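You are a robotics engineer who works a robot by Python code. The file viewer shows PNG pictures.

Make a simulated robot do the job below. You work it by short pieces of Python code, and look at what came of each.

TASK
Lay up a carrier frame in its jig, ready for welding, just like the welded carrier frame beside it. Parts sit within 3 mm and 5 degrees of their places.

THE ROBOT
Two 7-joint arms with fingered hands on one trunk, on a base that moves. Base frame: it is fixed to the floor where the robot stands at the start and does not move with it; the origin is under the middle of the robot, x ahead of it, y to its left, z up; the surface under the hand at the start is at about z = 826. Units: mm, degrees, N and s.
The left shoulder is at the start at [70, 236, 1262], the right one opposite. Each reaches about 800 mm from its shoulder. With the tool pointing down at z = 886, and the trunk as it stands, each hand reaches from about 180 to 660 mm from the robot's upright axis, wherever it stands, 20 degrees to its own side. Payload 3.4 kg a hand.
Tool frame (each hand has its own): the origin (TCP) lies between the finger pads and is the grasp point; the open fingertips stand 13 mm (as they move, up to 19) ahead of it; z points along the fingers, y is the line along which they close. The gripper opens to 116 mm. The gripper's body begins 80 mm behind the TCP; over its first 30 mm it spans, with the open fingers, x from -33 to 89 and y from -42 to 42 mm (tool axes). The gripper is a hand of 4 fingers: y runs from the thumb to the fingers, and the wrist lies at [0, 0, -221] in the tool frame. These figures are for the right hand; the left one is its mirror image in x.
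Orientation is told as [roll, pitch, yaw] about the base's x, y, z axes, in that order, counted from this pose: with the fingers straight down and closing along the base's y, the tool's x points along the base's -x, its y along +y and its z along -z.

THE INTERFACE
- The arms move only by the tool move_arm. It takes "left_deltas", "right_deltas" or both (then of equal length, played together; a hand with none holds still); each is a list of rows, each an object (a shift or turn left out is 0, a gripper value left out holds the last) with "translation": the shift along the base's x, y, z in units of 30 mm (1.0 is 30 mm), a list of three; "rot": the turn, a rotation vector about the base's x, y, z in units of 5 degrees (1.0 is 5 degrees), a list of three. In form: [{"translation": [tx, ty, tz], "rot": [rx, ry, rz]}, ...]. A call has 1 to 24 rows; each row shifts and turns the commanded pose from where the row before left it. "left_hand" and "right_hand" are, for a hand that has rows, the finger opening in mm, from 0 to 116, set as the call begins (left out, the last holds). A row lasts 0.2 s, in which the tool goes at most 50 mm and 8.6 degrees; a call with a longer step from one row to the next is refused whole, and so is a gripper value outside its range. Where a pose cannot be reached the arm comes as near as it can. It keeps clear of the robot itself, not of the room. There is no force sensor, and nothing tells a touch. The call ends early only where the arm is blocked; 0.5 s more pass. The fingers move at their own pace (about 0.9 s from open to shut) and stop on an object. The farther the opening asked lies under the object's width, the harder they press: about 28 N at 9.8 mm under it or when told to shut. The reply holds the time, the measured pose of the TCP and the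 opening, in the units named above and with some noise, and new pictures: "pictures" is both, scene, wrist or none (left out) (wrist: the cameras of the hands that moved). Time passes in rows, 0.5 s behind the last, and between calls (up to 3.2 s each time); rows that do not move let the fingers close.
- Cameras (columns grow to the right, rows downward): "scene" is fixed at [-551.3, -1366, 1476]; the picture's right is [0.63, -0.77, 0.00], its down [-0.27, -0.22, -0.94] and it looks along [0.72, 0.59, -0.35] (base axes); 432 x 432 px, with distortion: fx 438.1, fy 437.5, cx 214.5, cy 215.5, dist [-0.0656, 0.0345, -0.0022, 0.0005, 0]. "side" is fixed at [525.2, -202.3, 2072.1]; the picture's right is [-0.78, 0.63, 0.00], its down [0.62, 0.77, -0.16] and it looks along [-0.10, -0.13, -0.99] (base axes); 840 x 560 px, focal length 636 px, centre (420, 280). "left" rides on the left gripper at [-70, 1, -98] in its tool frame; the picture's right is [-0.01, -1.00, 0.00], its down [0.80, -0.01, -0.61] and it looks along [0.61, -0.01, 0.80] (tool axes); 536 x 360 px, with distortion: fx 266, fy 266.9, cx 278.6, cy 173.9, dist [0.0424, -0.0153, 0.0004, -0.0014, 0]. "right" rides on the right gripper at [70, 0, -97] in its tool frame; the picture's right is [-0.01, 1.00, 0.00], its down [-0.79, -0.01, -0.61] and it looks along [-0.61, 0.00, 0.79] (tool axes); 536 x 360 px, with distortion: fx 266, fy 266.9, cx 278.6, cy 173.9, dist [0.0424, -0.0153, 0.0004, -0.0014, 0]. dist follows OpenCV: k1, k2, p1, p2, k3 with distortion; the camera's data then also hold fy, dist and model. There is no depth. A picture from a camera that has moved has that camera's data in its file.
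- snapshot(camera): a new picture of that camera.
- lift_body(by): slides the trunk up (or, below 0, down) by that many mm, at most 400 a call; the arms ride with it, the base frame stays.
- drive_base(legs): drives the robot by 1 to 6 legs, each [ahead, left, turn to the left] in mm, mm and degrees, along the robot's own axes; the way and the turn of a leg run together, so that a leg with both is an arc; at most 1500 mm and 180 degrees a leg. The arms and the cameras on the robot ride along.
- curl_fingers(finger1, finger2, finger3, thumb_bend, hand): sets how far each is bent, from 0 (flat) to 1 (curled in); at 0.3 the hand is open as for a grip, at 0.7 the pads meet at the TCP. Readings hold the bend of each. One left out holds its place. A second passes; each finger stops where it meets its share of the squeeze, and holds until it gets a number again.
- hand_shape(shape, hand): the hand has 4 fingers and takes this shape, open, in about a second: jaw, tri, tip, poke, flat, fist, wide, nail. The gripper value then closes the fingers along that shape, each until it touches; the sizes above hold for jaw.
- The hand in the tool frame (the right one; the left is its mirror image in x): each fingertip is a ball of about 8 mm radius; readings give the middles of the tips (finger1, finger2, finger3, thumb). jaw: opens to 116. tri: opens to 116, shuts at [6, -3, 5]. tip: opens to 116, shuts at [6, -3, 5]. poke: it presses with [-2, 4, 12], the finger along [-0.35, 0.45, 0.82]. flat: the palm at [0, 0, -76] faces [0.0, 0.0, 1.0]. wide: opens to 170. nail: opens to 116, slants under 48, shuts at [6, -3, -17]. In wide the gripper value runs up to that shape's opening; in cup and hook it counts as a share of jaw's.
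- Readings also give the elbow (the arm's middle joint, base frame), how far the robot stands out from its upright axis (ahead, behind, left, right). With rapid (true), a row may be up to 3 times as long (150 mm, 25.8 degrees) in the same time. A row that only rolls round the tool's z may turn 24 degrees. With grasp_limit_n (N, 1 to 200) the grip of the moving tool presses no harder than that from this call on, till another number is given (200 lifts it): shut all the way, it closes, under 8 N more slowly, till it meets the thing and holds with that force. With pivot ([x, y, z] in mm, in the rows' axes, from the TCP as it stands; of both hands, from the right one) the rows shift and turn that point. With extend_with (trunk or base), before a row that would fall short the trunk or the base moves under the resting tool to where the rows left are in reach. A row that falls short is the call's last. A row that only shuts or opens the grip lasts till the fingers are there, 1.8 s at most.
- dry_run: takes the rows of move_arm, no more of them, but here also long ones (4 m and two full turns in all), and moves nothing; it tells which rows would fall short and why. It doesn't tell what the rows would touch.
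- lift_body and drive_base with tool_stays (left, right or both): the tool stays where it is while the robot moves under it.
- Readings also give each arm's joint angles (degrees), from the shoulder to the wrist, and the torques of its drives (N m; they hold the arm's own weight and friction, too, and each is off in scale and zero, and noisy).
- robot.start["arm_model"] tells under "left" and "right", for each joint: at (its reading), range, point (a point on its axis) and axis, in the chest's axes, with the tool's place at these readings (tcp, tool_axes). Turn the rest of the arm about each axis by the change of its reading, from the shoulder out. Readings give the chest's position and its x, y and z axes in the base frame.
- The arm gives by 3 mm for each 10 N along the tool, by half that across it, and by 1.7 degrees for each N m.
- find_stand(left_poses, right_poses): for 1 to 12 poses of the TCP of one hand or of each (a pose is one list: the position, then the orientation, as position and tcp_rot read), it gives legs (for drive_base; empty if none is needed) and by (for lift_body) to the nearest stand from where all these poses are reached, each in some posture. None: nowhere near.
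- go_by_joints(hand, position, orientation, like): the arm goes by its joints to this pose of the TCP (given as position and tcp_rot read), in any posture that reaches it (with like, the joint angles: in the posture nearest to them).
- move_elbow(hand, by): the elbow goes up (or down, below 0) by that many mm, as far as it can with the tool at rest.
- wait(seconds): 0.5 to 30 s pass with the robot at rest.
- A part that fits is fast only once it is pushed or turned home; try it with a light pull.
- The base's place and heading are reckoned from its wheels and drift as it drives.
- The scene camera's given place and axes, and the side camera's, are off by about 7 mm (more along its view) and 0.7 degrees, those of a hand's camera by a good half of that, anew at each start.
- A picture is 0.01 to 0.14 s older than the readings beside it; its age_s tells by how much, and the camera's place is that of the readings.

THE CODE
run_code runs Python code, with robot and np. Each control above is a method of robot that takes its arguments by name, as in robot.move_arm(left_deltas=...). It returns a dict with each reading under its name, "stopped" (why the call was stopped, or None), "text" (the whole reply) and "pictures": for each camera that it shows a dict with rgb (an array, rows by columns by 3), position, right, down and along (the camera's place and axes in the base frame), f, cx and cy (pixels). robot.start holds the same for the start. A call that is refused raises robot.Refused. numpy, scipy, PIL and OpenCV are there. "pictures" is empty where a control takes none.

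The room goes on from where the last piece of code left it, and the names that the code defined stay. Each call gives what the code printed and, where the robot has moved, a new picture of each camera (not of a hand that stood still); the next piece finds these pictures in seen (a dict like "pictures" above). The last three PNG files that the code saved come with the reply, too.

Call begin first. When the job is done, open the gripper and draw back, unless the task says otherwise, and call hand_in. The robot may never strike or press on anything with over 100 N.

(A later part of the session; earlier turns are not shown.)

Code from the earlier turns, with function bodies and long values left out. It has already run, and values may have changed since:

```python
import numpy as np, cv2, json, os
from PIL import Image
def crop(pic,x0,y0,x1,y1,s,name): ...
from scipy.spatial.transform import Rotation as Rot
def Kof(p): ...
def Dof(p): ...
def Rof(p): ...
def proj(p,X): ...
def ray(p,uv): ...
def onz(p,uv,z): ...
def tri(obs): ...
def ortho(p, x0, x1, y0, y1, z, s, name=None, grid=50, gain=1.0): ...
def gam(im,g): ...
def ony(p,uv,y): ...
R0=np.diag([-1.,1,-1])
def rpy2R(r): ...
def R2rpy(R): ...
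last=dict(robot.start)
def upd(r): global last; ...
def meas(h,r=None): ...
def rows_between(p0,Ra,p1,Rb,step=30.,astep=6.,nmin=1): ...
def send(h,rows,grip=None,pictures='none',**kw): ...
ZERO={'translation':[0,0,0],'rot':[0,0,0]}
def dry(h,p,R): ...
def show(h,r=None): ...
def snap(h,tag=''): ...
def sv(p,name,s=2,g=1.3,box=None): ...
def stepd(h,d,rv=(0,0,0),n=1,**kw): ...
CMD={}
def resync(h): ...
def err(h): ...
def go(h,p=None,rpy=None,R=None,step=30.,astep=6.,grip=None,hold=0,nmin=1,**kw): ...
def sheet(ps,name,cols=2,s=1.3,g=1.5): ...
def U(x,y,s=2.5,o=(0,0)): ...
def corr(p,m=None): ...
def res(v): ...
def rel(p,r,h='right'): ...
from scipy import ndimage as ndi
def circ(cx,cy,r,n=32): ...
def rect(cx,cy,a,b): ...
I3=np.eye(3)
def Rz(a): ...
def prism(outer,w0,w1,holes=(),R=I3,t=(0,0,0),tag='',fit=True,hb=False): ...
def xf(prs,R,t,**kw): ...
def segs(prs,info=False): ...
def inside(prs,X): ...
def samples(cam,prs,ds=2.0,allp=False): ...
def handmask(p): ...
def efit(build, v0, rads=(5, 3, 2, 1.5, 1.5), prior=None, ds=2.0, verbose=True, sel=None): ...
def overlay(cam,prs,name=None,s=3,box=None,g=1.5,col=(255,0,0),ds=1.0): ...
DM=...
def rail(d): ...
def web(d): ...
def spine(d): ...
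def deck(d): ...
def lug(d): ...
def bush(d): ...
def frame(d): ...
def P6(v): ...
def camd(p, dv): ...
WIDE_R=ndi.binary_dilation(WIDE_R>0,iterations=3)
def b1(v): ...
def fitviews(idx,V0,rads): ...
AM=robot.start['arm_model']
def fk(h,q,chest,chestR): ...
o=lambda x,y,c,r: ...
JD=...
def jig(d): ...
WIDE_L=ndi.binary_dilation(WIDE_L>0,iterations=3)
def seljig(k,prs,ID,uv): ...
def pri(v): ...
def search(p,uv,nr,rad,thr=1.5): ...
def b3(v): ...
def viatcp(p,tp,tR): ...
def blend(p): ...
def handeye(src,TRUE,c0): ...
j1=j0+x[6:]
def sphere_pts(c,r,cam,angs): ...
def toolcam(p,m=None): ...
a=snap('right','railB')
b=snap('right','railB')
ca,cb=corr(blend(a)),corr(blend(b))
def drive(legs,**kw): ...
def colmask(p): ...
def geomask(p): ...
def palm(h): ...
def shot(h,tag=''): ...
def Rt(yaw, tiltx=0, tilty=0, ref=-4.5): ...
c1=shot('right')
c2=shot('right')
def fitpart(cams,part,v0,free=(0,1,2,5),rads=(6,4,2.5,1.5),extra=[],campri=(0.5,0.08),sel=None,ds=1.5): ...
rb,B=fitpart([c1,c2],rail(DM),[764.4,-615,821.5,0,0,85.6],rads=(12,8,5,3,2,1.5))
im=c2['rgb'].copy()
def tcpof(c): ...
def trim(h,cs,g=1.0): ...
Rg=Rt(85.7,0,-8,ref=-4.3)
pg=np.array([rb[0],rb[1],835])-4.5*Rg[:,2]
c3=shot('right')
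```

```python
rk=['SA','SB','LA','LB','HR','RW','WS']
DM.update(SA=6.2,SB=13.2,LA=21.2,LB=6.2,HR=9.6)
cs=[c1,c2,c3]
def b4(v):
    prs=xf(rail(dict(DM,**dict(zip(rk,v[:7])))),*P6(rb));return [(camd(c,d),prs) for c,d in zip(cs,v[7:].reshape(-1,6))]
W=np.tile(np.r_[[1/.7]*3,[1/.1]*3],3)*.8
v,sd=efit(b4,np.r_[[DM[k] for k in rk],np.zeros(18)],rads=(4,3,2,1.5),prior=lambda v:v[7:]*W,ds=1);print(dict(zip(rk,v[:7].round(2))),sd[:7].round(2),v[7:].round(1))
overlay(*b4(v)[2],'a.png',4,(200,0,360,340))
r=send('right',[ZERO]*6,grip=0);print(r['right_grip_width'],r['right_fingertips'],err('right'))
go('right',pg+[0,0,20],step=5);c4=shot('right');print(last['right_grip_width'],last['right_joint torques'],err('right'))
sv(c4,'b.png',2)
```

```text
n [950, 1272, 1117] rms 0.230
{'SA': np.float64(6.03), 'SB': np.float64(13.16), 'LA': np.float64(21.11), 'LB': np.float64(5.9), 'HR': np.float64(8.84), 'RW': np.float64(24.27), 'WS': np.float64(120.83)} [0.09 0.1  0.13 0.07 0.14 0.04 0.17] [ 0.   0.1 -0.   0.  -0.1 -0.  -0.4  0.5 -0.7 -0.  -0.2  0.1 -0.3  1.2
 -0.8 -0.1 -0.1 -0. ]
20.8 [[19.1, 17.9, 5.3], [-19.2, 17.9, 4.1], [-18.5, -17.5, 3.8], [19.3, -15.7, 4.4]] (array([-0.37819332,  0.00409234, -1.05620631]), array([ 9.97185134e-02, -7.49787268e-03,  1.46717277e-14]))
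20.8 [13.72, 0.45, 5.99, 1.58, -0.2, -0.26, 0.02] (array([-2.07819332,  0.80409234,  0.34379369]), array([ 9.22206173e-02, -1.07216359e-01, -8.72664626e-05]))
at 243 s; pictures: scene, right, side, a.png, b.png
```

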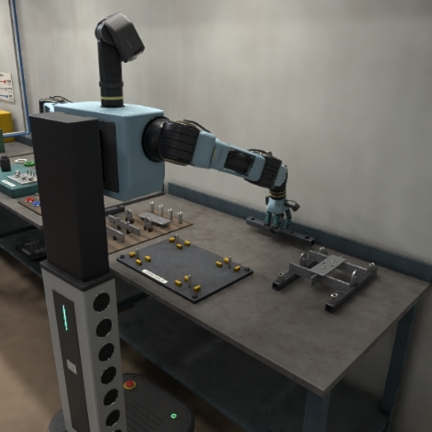

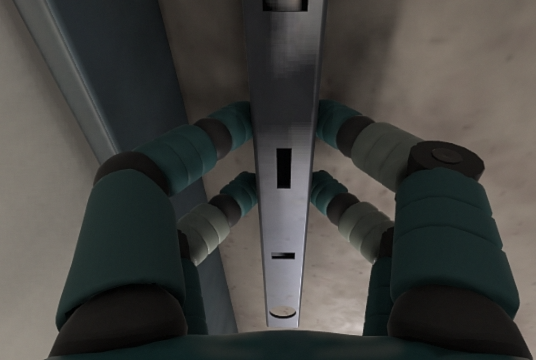

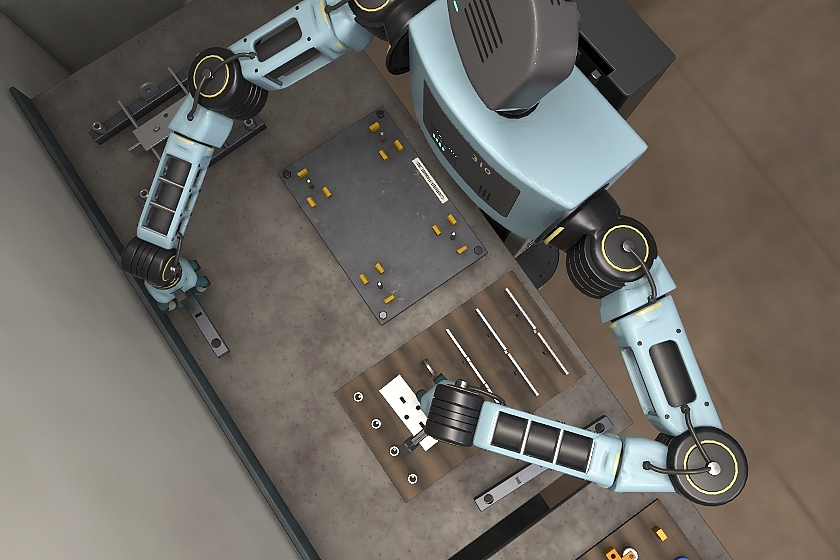

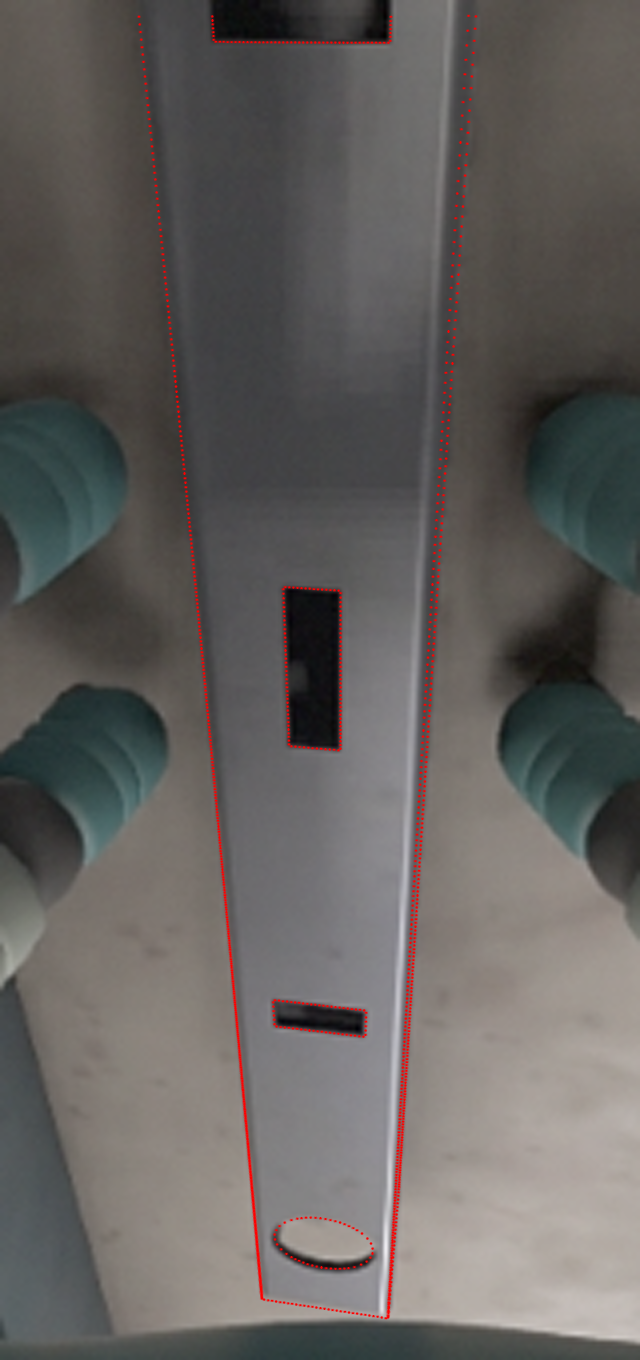

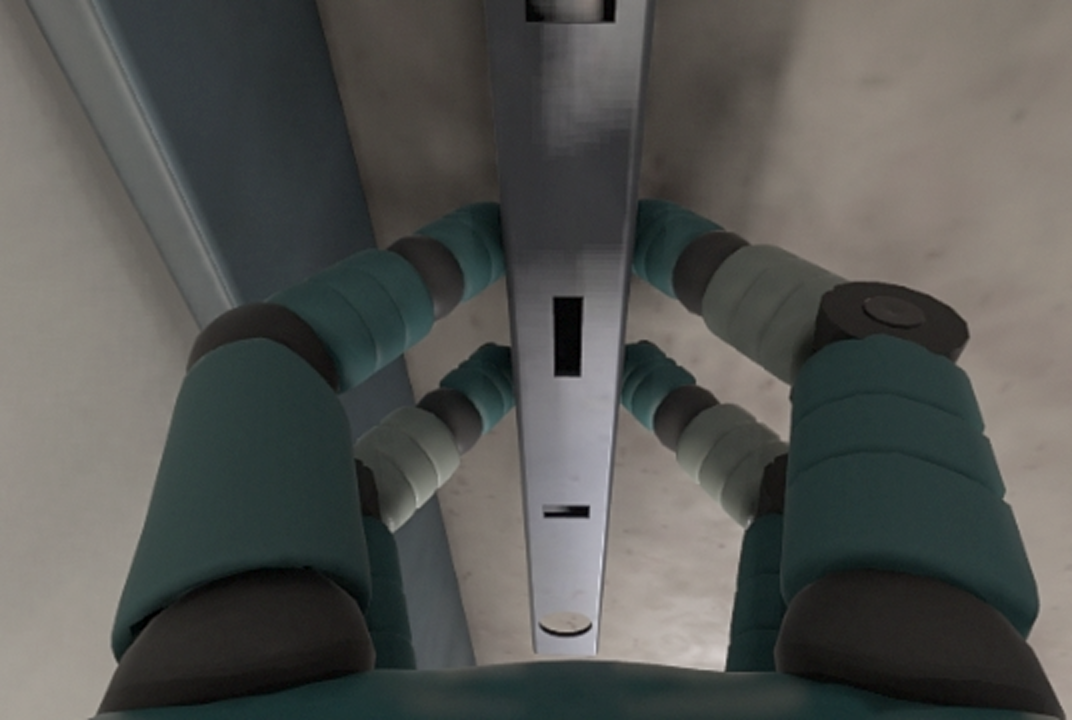

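```python
DM.update(SA=6,SB=13,LA=21,LB=6,HR=9.5,RW=24.3,WS=120)
go('right',pg+[-15,0,70],step=10)
go('right',[620,-560,980],R=Rt(85.7),step=20,astep=3)
drive([[-120,0,0],[0,-90,0]]);show('right');show('left');print(last['right_grip_width'])
```

```text
[26.2, -488.8, 0.2] None [31.5, -484.4, 1266.3]
right [499.2, -649.0, 981.1] [0.1, -0.3, 85.8] grip 20.7 q [74.4, 44.1, -81.8, 102.0, -101.5, 89.3, 61.5] elb [308.4, -886.9, 1209.5] chest [31.6, -484.8, 1266.3]
left [387.9, -220.5, 1029.3] [0.0, 0.0, 0.3] grip 12.8 q [96.2, 77.0, -99.6, 132.0, -91.4, 86.3, -35.0] elb [187.2, 13.6, 1273.0] chest [31.6, -484.8, 1266.3]
20.7
at 251 s; pictures: scene, right, left, side
```

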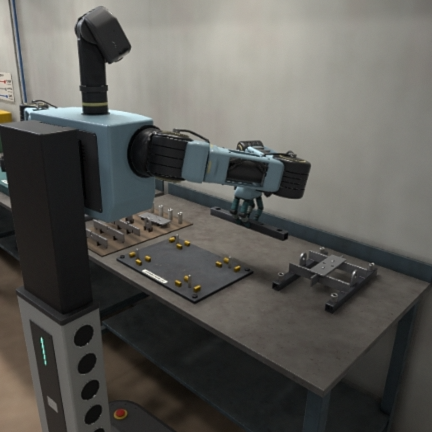

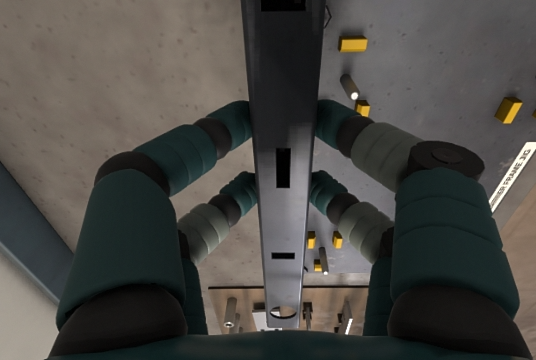

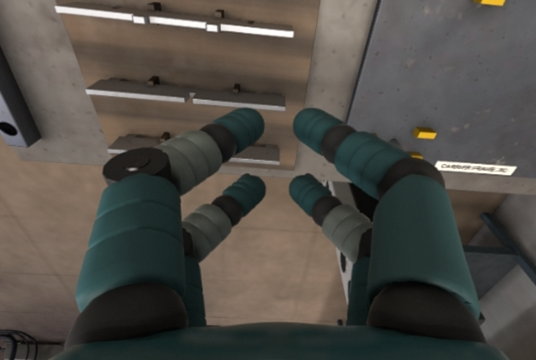

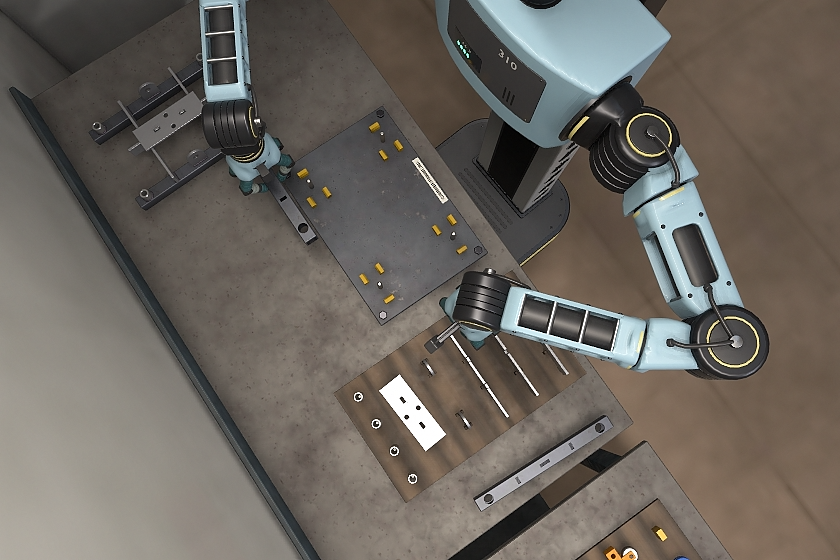

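```python
upd(robot.hand_shape(shape='wide',hand='left'))
go('left',[390,-265,945],R=Rt(85.5));
go('right',[450,-560,935],R=Rt(85.5))
cl=shot('left');cr=shot('right');print(err('left'),err('right'))
def T4(R,t): M=np.eye(4);M[:3,:3]=R;M[:3,3]=t;return M
def M6(v): return T4(*P6(v))
def V6(M): return np.r_[M[:3,3],Rot.from_matrix(M[:3,:3]).as_euler('xyz',degrees=True)]
def xm(prs,M,**kw): return xf(prs,M[:3,:3],M[:3,3],**kw)
def dM(v): return T4(Rot.from_rotvec(v[3:6],degrees=True).as_matrix(),v[:3])
inv=np.linalg.inv
def TM(c): p,R=tcpof(c);return T4(R,p)
def inhand(c,part,G0,rads=(6,4,2.5,1.5),pri=(3,3),sel=None):
    tc=toolcam(c['raw'])
    v,sd=efit(lambda v:[(tc,xm(part,G0@dM(v)))],np.zeros(6),rads=rads,ds=1,prior=lambda v:np.r_[v[:3]/pri[0],v[3:]/pri[1]]*.8,sel=sel)
    print('in hand',V6(G0@dM(v)).round(2),'d',v.round(2),'sd',sd.round(2));return G0@dM(v)
Gr=T4(np.diag([-1.,1,-1]),[0,0,17.5])
Gr=inhand(cr,rail(DM),Gr)
JP=jig(JD)
jj,B=fitpart([cl],JP,j1,free=(0,1,2,5),rads=(12,8,5,3,2,1.5),sel=seljig,extra=xm(rail(DM),TM(cr)@Gr,fit=False))
overlay(*B[0],'a.png',2.5,g=1.1);overlay(cr,xm(JP,M6(jj))+xm(rail(DM),TM(cr)@Gr),'b.png',2.5);None
```

```text
(array([-3.4,  0.2,  1.4]), array([-0.10769781, -0.09165802, -0.19991263])) (array([ 0. , -0.3,  1.7]), array([0. , 0. , 0.1]))
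n [777] rms 0.148
in hand [ 1.2300e+00  5.2000e-01  1.6160e+01 -1.7851e+02  6.0000e-02 -1.7993e+02] d [-1.23  0.52  1.34  1.49 -0.06 -0.07] sd [0.03 0.17 0.06 0.42 0.04 0.01]
n [1215] rms 0.312
pose [ 3.6201e+02 -4.9986e+02  8.3103e+02  5.0000e-02  3.0000e-02 -4.3300e+00] sd [0.82 0.62 0.65 0.1 ]
at 258 s; pictures: scene, right, left, side, a.png, b.png
```

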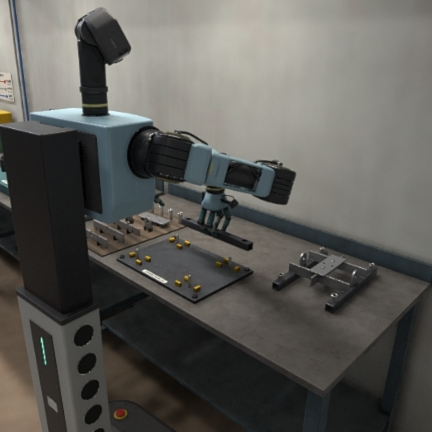

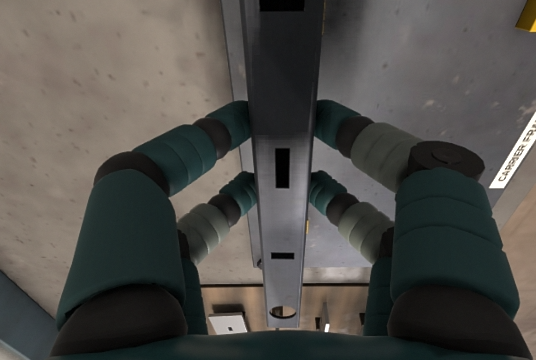

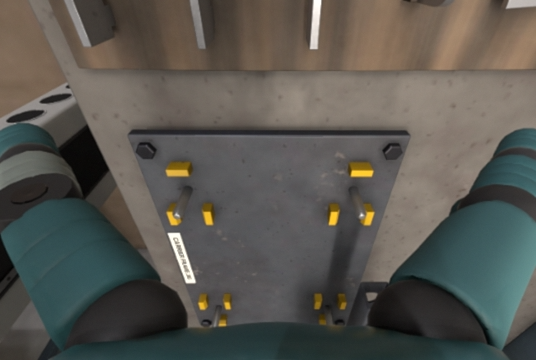

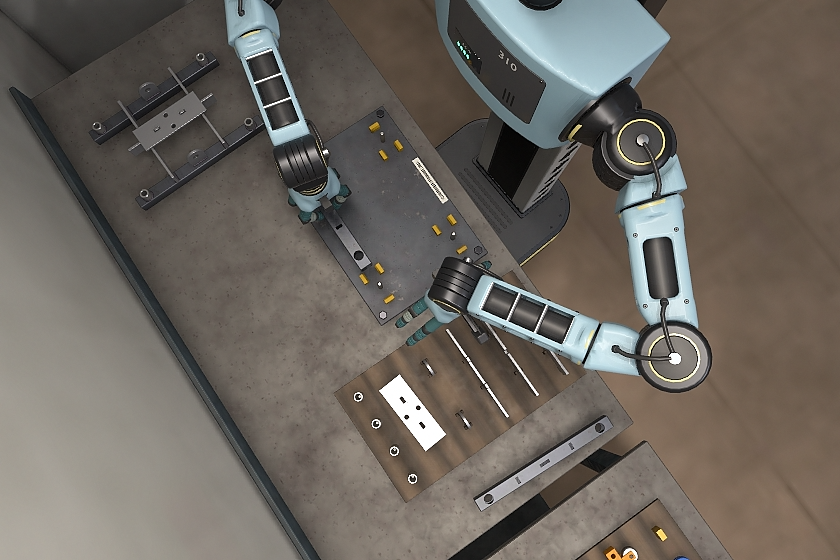

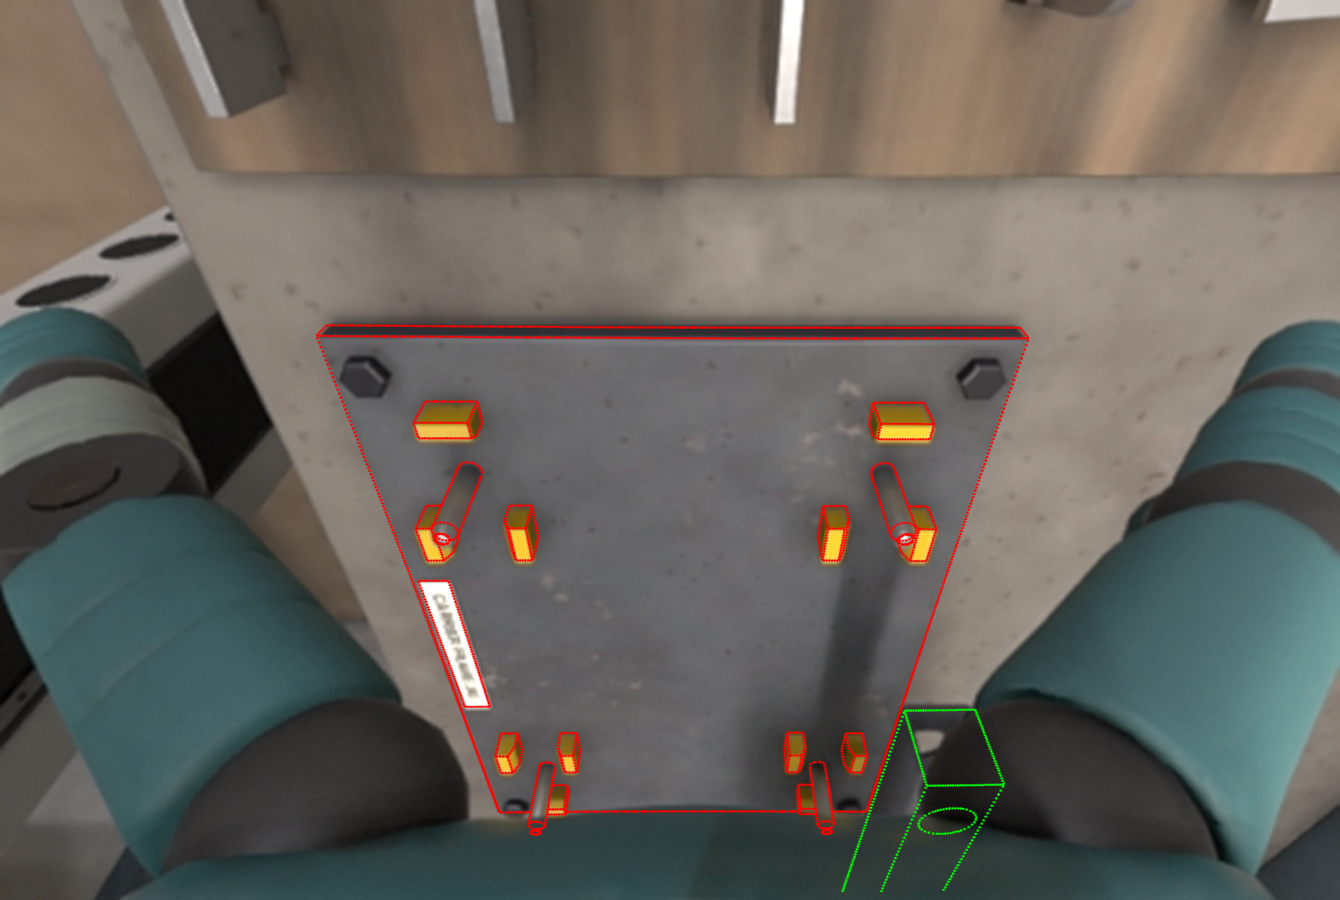

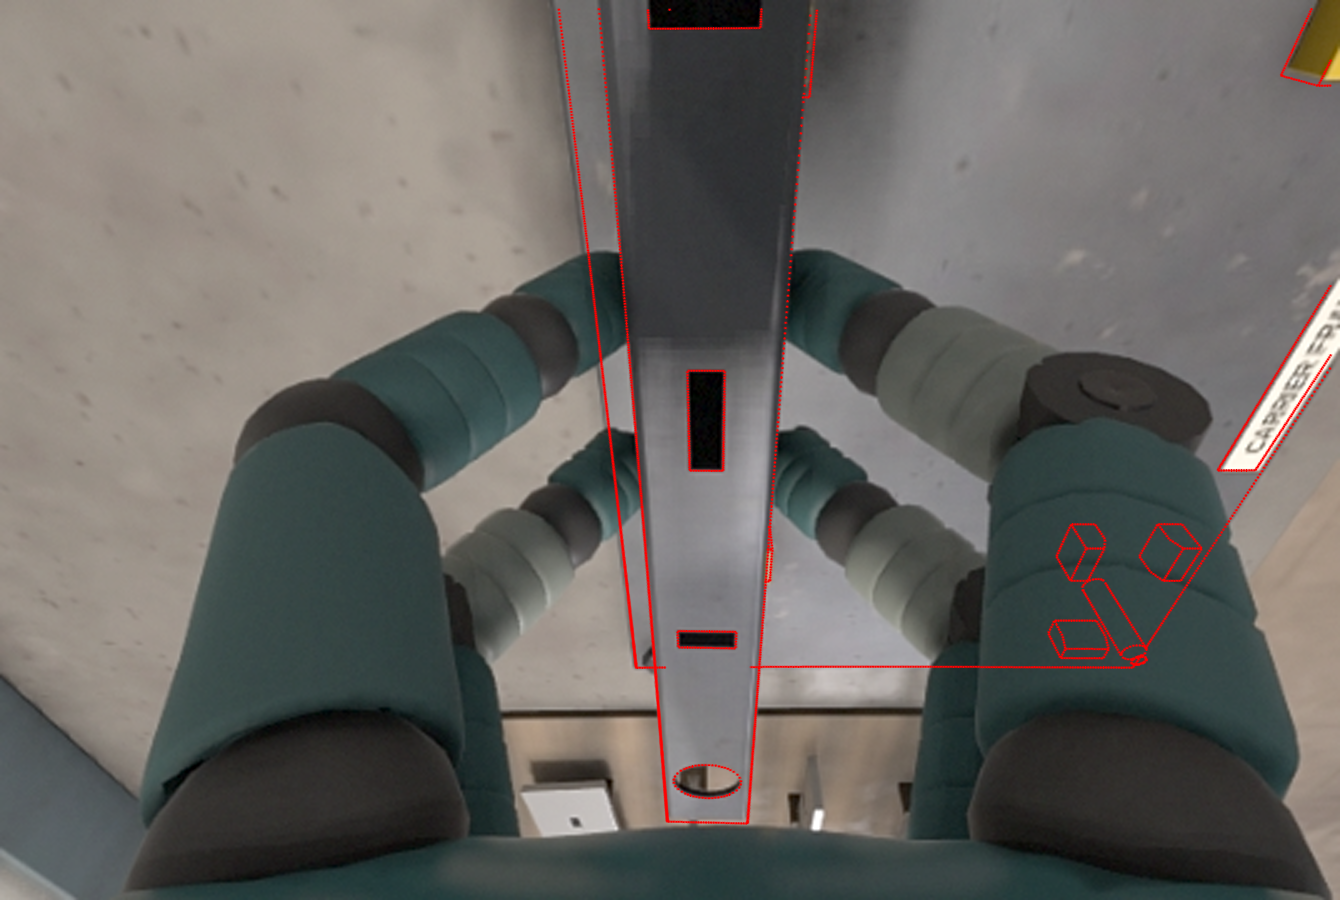

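```python
JD['PT']=9;JP=jig(JD)
jj[3:5]=0;MJ=M6(jj)
def CM(h): return T4(CMD[h][1],CMD[h][0])
def goM(h,M,**kw): return go(h,M[:3,3],R=M[:3,:3],**kw)
def Tr(x=0,y=0,z=0): return T4(I3,[x,y,z])
def slot(x,y,z,yaw): return MJ@T4(Rz(yaw),[x,y,z])
trim('left',[cl]);trim('right',[cr],.5)
go('left',[375,-285,930],R=Rt(85.5,-22,0))
tgt=slot(87.5,0,0,90)
goM('right',Tr(z=45)@tgt@inv(Gr),step=15)
STATIC=[]
DV={'left':np.zeros(6),'right':np.zeros(6)}
def otherhand(c,o):
    # mask the other hand out of picture c
    m=np.zeros((360,536),np.uint8);an=np.arange(16)/16*2*np.pi;p,R=tcpof(o)
    caps=[(([0,0,-95],45),([0,0,-220],50))]
    for T in o['tips']:
        T=np.array([19*np.sign(T[0]),T[1],T[2]]);s=np.sign(T[1]);y=abs(T[1])
        K=np.array([T[0],s*np.interp(y,[8,25,66,93],[39,44,50,60]),np.interp(y,[8,25,66,93],[-40,-43,-47,-52])])
        caps+=[((T,10),(K,16)),((K,16),([T[0],s*29,-80],16))]
    for (a,ra),(b,rb) in caps:
        pts=proj(c,np.vstack([sphere_pts(p+R@np.array(a,float),ra,c,an),sphere_pts(p+R@np.array(b,float),rb,c,an)]));pts=pts[pts[:,0]>-5e3]
        if len(pts)>2: cv2.fillConvexPoly(m,cv2.convexHull(pts.astype(np.int32)),1)
    return ndi.binary_dilation(m>0,iterations=1)
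def locate(h,part,G,tgt,rads=(5,3,2,1.5),obs=True,pri=(3,2),gp=(1.0,0.7),sel=None,cams=None,static=None):
    o='left' if h=='right' else 'right'
    if cams is None:
        cams=[shot(h)]+([shot(o)] if obs else [])
        if obs: cams[1]['mask']=cams[1]['mask']|otherhand(cams[1],cams[0])
    st=xm(JP,MJ)+(STATIC if static is None else static)
    def pose(v): return TM(camd(cams[0],v[6:12]))@G@dM(v[:6])
    def b(v):
        prs=xm(part,pose(v))+st;return [(camd(c,d),prs) for c,d in zip(cams,v[6:].reshape(-1,6))]
    W=np.r_[[1/gp[0]]*3,[1/gp[1]]*3,np.tile(np.r_[[1/1.2]*3,[1/.15]*3],len(cams))]*.8
    v0=np.r_[np.zeros(6),np.concatenate([DV[c['hand']] for c in cams])]
    v,sd=efit(b,v0,rads=rads,prior=lambda v:(v-v0)*W,sel=sel or seljig,ds=1.5)
    for c,d in zip(cams,v[6:].reshape(-1,6)): DV[c['hand']]=.5*DV[c['hand']]+.5*d
    Mp=pose(v);E=inv(MJ)@Mp@inv(tgt)@MJ
    e=np.r_[MJ[:3,:3].T@(Mp[:3,3]-tgt[:3,3]),Rot.from_matrix(E[:3,:3]).as_rotvec(degrees=True)]
    print('part - target (jig axes)',e.round(2),'| dG',v[:6].round(2),'| cams',v[6:].round(1).reshape(-1,6).tolist())
    return dict(M=Mp,G=G@dM(v[:6]),B=b(v),e=e,cams=cams,v=v,sd=sd)
def around(cam,X,r=60):
    u=proj(cam,np.array(X,float));return (u[0]-r,u[1]-r,u[0]+r,u[1]+r)
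L=locate('right',rail(DM),Gr,tgt,rads=(7,5,3,2,1.5));Gr=L['G']
overlay(*L['B'][0],'a.png',2.5);overlay(*L['B'][1],'b.png',2.5,g=1.2);None
```

```text
trim left [-2.77  0.36  1.2 ] [-0.1   0.01 -0.19]
trim right [-0.07 -0.27  2.01] [ 0.02 -0.01  0.16]
n [686, 1591] rms 0.283
part - target (jig axes) [-0.61 -0.2  42.36  0.14  0.67  0.35] | dG [-0.03 -0.23 -0.09  0.73 -0.18  0.21] | cams [[-0.5, -0.2, -1.6, 0.1, 0.0, 0.2], [-0.4, 0.0, 0.0, 0.1, -0.0, 0.0]]
at 262 s; pictures: scene, right, left, side, a.png, b.png
```

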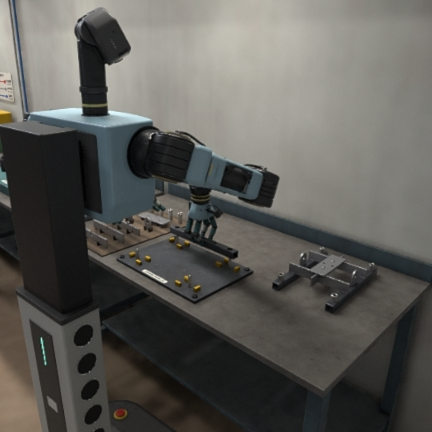

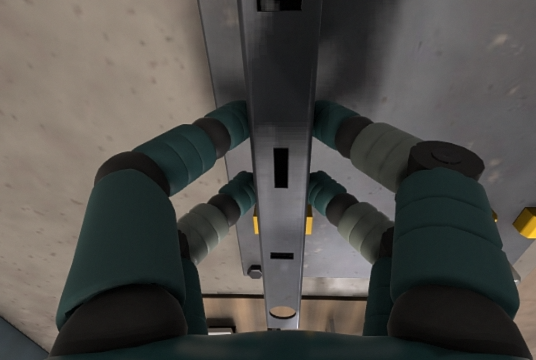

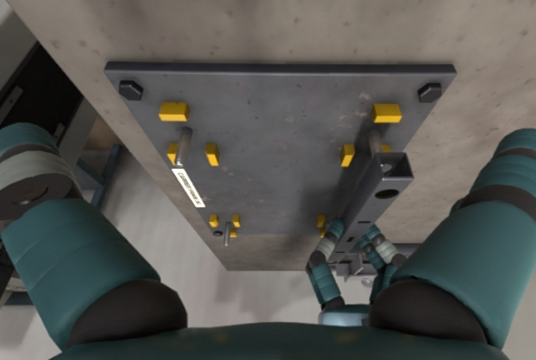

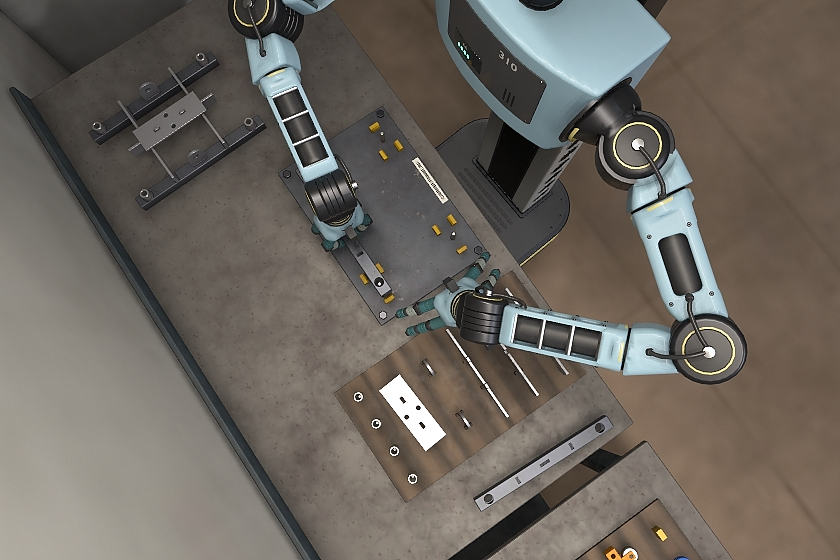

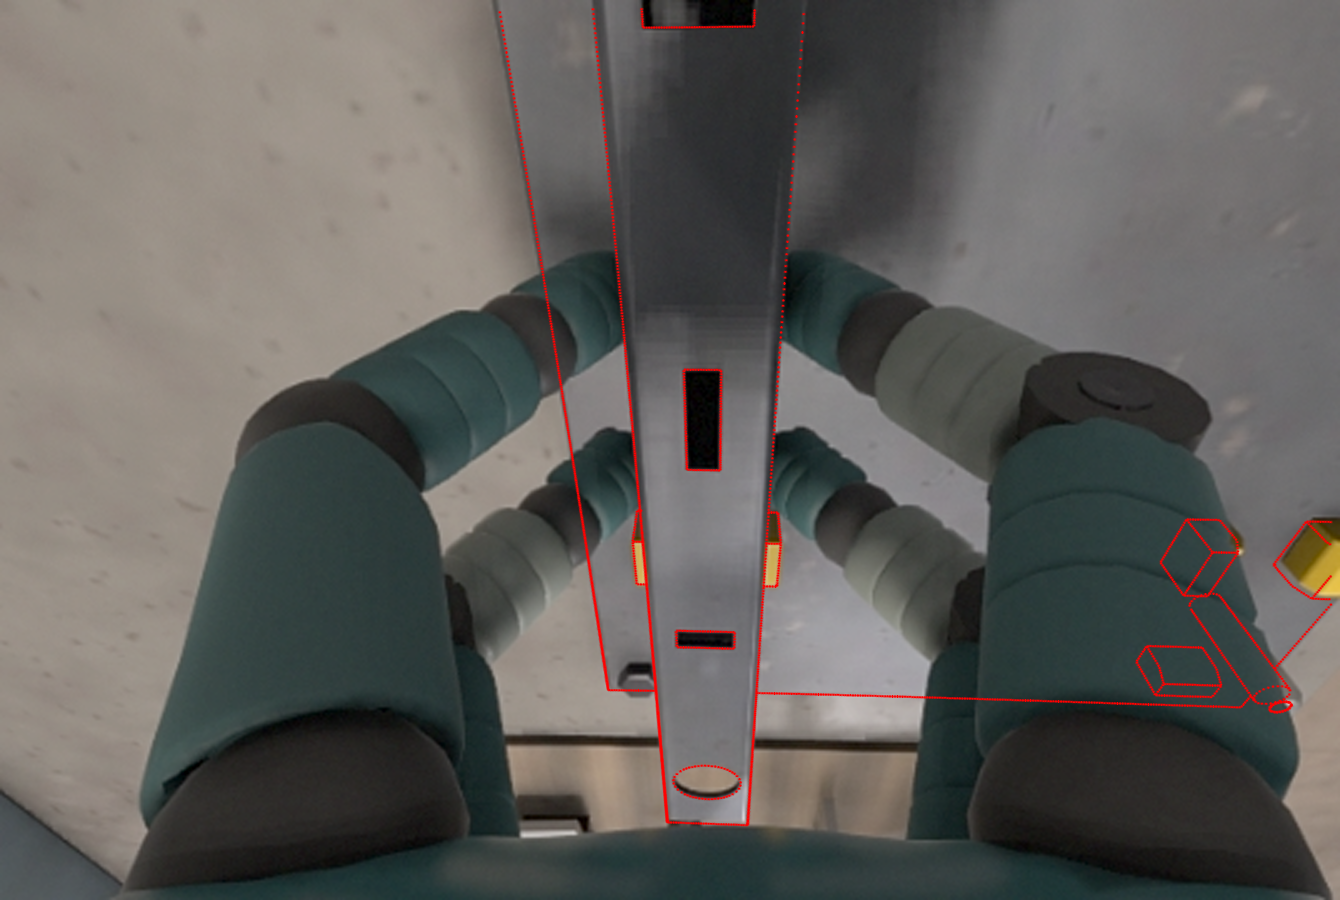

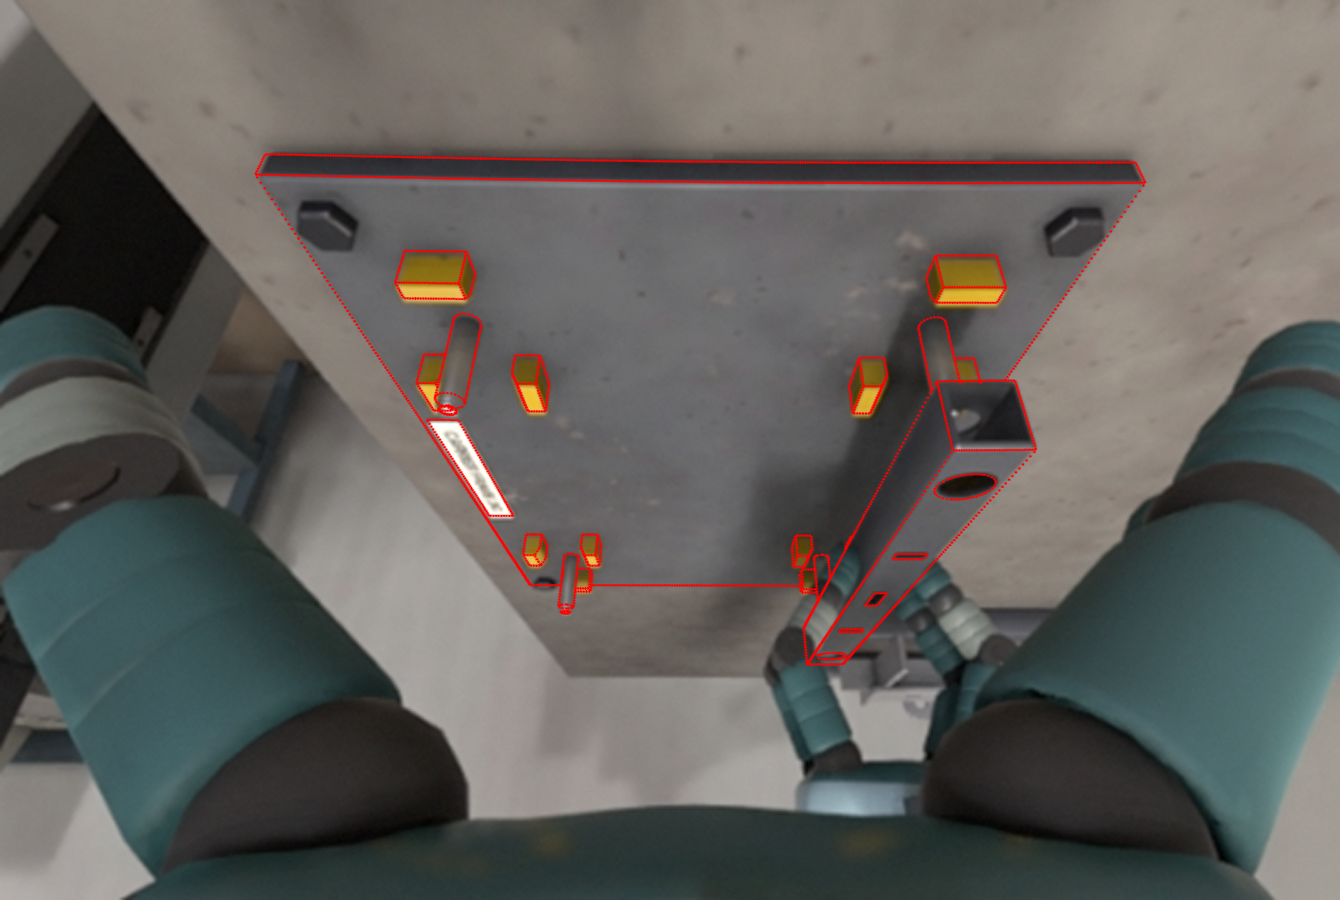

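```python
def aim(h,L,tgt,z,gain=1.0,step=4,**kw):
    D=Tr(z=z)@tgt@inv(L['M']);new=D@CM(h)
    return goM(h,new,step=step,astep=2,**kw)
def tq(h): return np.array(last[h+'_joint torques'])
def Jac(h,r=None):
    r=r or last;m=AM[h];q=r[h+'_joint angles'];R=np.eye(3);t=np.zeros(3);ax_=[];pt_=[]
    for a,pt,ax,qi in zip(m['at'],m['point'],m['axis'],q):
        ax=np.array(ax)/np.linalg.norm(ax);pt=np.array(pt);ax_.append(R@ax);pt_.append(R@pt+t)
        Rj=Rot.from_rotvec(ax*np.radians(qi-a)).as_matrix();t=t+R@(pt-Rj@pt);R=R@Rj
    tcp=R@np.array(m['tcp'])+t
    return np.array([np.r_[np.cross(a,(tcp-p)/1000),a] for a,p in zip(ax_,pt_)])
def force(h,t0):
    J=Jac(h);w=1/np.array([1,1,.6,.5,.12,.12,.08])
    return -np.linalg.lstsq(J[:,:3]*w[:,None],(tq(h)-t0)*w,rcond=None)[0]
aim('right',L,tgt,42);L=locate('right',rail(DM),Gr,tgt);Gr=L['G']
aim('right',L,tgt,40);t0=tq('right')
go('right',CMD['right'][0]+[0,0,-10],step=2);print(err('right'),force('right',t0).round(1))
L=locate('right',rail(DM),Gr,tgt);Gr=L['G']
overlay(*L['B'][1],'b.png',5,(300,90,450,290),g=1.4);None
```

```text
n [696, 1599] rms 0.283
part - target (jig axes) [-0.    0.09 41.54  0.14  0.16 -0.15] | dG [-0.02  0.07  0.01  0.18 -0.01  0.  ] | cams [[0.0, -0.8, -2.2, 0.2, -0.1, 0.2], [-0.4, 0.1, 0.0, 0.1, -0.0, 0.0]]
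(array([-1.00381962,  0.05657189, -0.99952235]), array([ 0.05134806,  0.12236976, -0.33301943])) [ 0.3  0.4 -0.7]
n [732, 1542] rms 0.284
part - target (jig axes) [ 0.18 -0.07 30.19  0.21  0.21 -0.08] | dG [-0.04  0.05  0.07  0.03 -0.01  0.04] | cams [[0.1, -0.0, -3.0, 0.2, -0.1, 0.3], [-0.6, 0.2, 0.0, 0.1, -0.1, 0.0]]
at 267 s; pictures: scene, right, side, b.png
```

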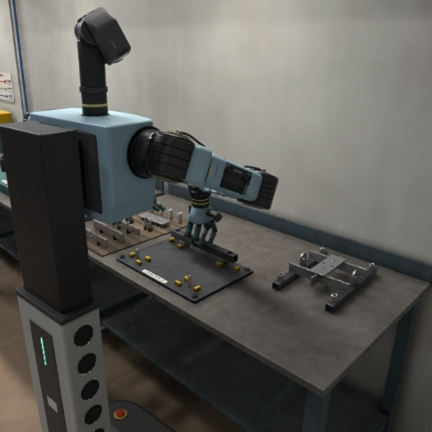

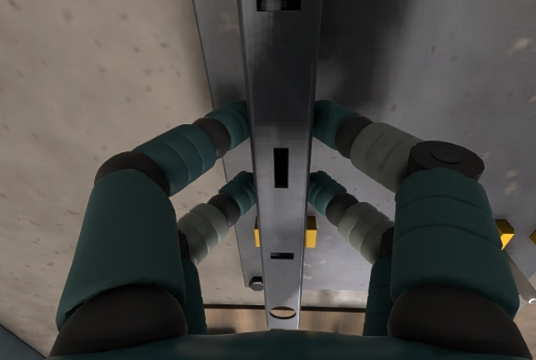

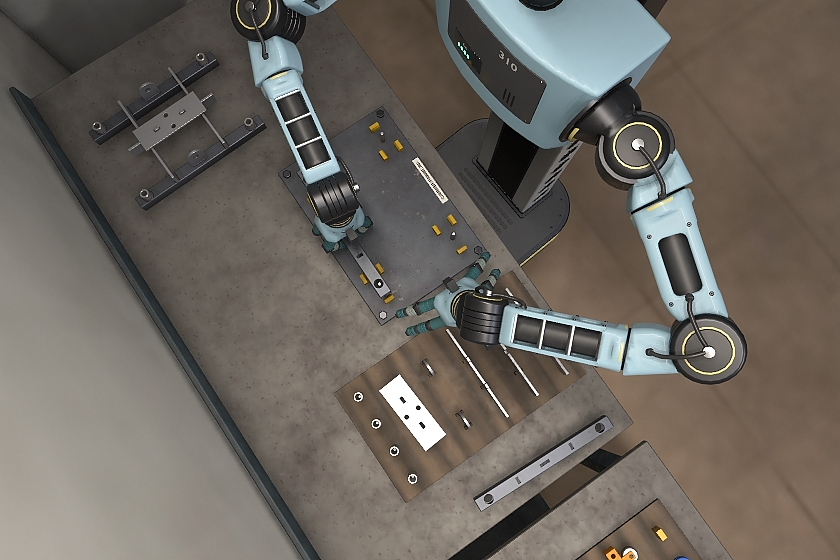

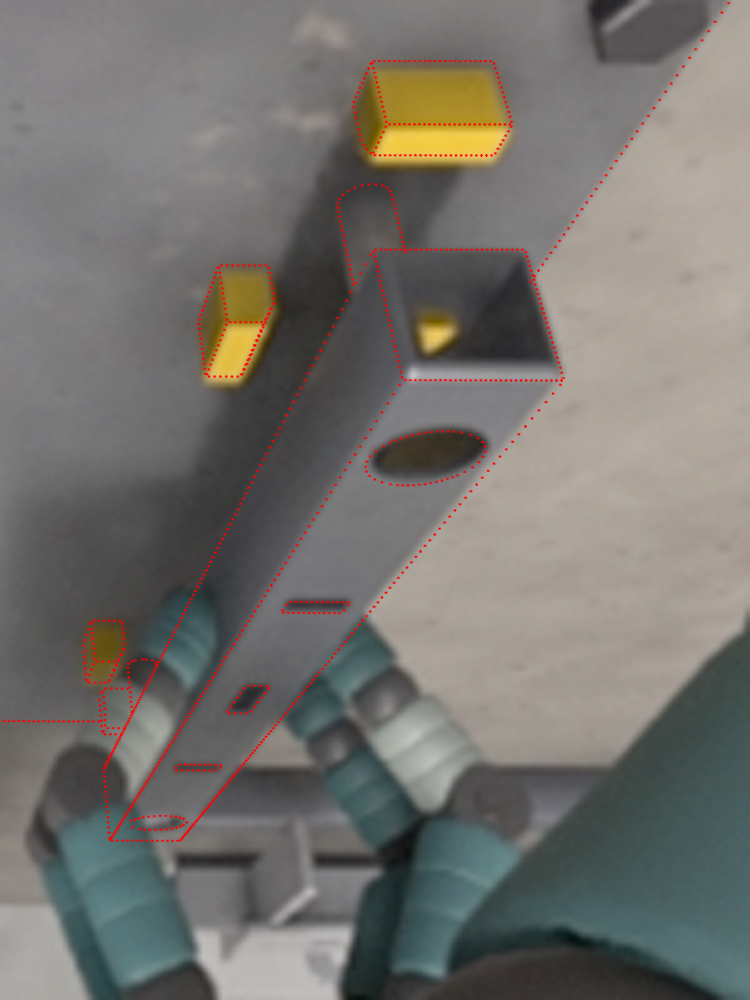

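```python
def descend(h,dist,st=2.,t0=None,flim=12,dirv=(0,0,-1),**kw):
    t0=tq(h) if t0 is None else t0;dirv=np.array(dirv,float);n=int(round(dist/st));out=[]
    for i in range(n):
        go(h,CMD[h][0]+dirv*dist/n,step=st,**kw);F=force(h,t0);e=err(h)[0];out.append(F)
        print('  %.1f'%((i+1)*dist/n),'F',F.round(1),'e',e.round(1))
        if np.linalg.norm(F)>flim: print('  force limit');return (i+1)*dist/n
    return dist
aim('right',L,tgt,17,step=3)
descend('right',16,2,t0)
L=locate('right',rail(DM),Gr,tgt);Gr=L['G']
overlay(*L['B'][1],'b.png',5,(290,80,440,280),g=1.4);None
```

```text
2.0 F [-0.1 -0.   0.7] e [ 0.1 -2.1 -1. ]
  4.0 F [-0.1  0.1  0.6] e [-0.9 -2.4 -1.1]
  6.0 F [-0.2 -0.   0.5] e [-0.8 -1.1 -1. ]
  8.0 F [ 0.1 -0.3  0.6] e [-0.5 -1.3 -0.9]
  10.0 F [ 0.8  1.2 -0.1] e [-0.4 -1.9 -0.5]
  12.0 F [1.  1.6 1. ] e [-1.1 -1.2 -1.8]
  14.0 F [ 1.  -0.3  1. ] e [ 1.1 -0.8 -1.4]
  16.0 F [ 0.9 -0.1  0.5] e [-0.1 -0.9 -0.8]
n [805, 1559] rms 0.286
part - target (jig axes) [ 0.22 -0.38  0.75  0.1   0.06  0.24] | dG [-0.06  0.08  0.16  0.08 -0.21  0.21] | cams [[-0.3, 1.0, -2.0, 0.2, 0.0, 0.3], [-0.9, 0.6, 0.3, 0.0, -0.1, 0.1]]
at 273 s; pictures: scene, right, side, b.png
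```

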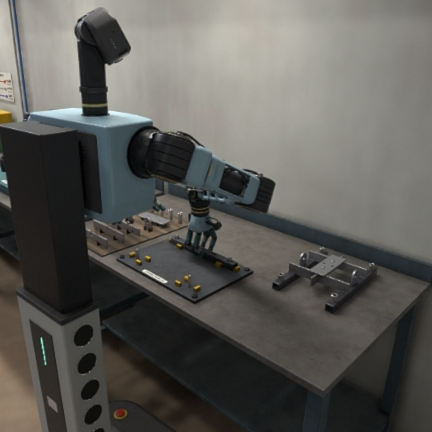

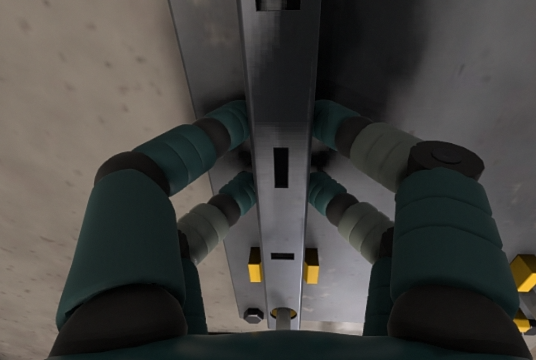

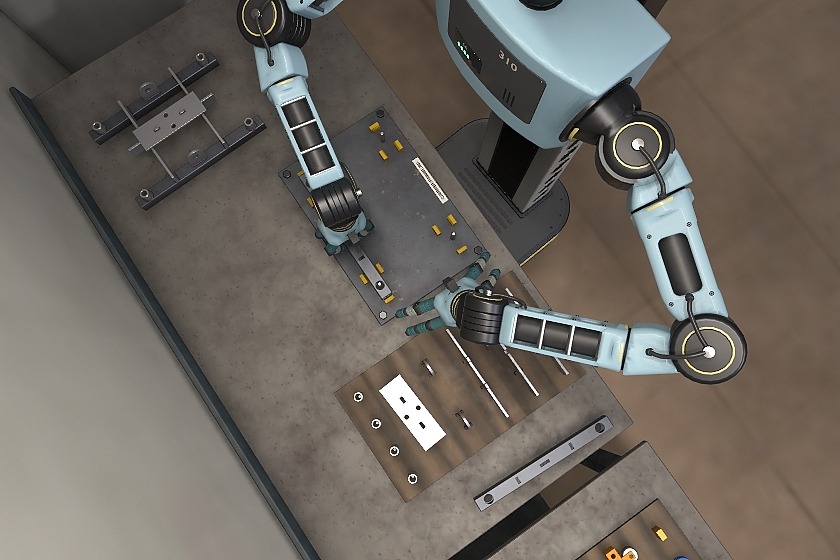

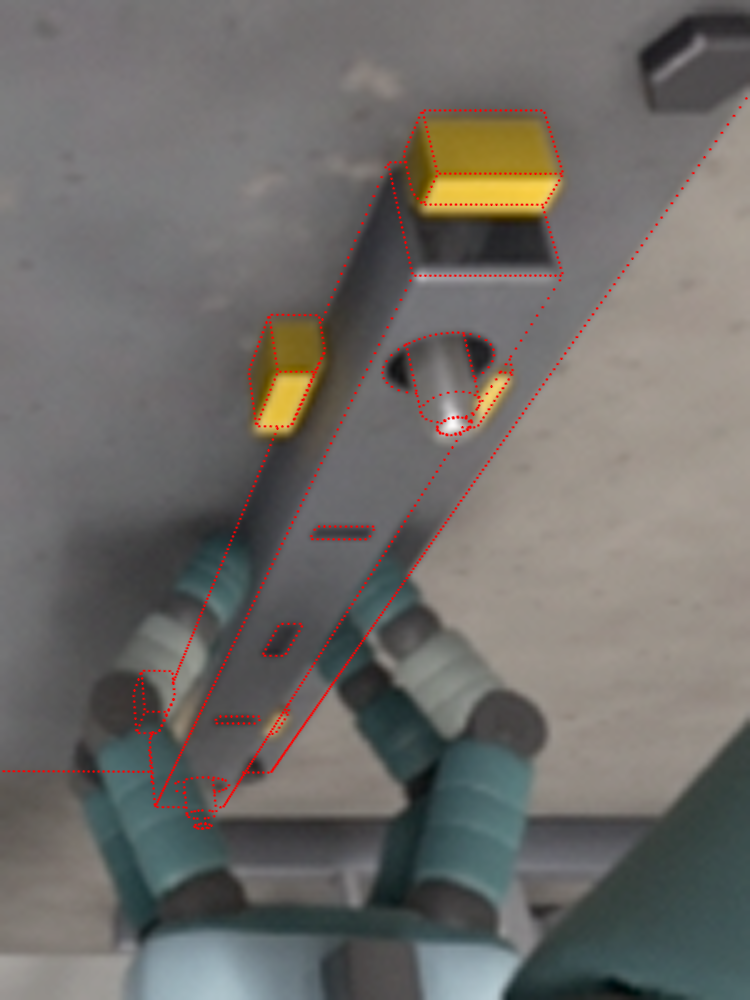

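```python
descend('right',3,1,t0,flim=3.5)
r=send('right',[ZERO]*4,grip=45)
go('right',CMD['right'][0]+[0,0,70],step=12)
upd(robot.hand_shape(shape='wide',hand='right'))
go('right',[380,-690,935],R=Rt(85.5,20,0))
cr=shot('right');cl=shot('left');cr['mask']|=otherhand(cr,cl);cl['mask']|=otherhand(cl,cr)
jk=['PX','PY','PT','BH','BV','BC','PH','PTR','LX','LW','LL']
cs=[cr,cl]
def b5(v):
    prs=xm(jig(dict(JD,**dict(zip(jk,v[:len(jk)])))),MJ)+xm(rail(DM),tgt@dM(v[-6:]));return [(camd(c,w),prs) for c,w in zip(cs,v[len(jk):-6].reshape(-1,6))]
JD0=dict(JD);JD.update(PT=10)
v0=np.r_[[JD[k] for k in jk],DV['right'],[0,1,0,0,0,0],np.zeros(6)]
v,sd=efit(b5,v0,rads=(4,3,2,1.5),sel=seljig,ds=1.5,prior=lambda v:(v-v0)*np.r_[[1]*len(jk),[.5]*3,[3]*3,[.5]*3,[3]*3,[1,1,5,20,20,1]])
print(dict(zip(jk,v[:len(jk)].round(2))),v[len(jk):].round(2).reshape(-1,6))
overlay(*b5(v)[0],'a.png',3.5,(80,20,480,300));overlay(*b5(v)[1],'b.png',3.5,(80,20,480,300),g=1.2);None
```

```text
1.0 F [1.9 1.3 0.5] e [-0.1 -1.  -0.1]
  2.0 F [1.3 1.1 3.7] e [-0.2 -1.1  0.8]
  force limit
n [2147, 1841] rms 0.247
{'PX': np.float64(258.14), 'PY': np.float64(378.34), 'PT': np.float64(11.7), 'BH': np.float64(13.85), 'BV': np.float64(9.19), 'BC': np.float64(2.67), 'PH': np.float64(39.36), 'PTR': np.float64(3.12), 'LX': np.float64(-119.27), 'LW': np.float64(14.85), 'LL': np.float64(110.74)} [[-1.24  1.66 -2.16  0.08  0.05 -0.19]
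 [-0.41  1.37  0.03 -0.1  -0.04  0.01]
 [ 0.86  0.07  0.06 -0.    0.01 -0.12]]
at 282 s; pictures: scene, right, side, a.png, b.png
```

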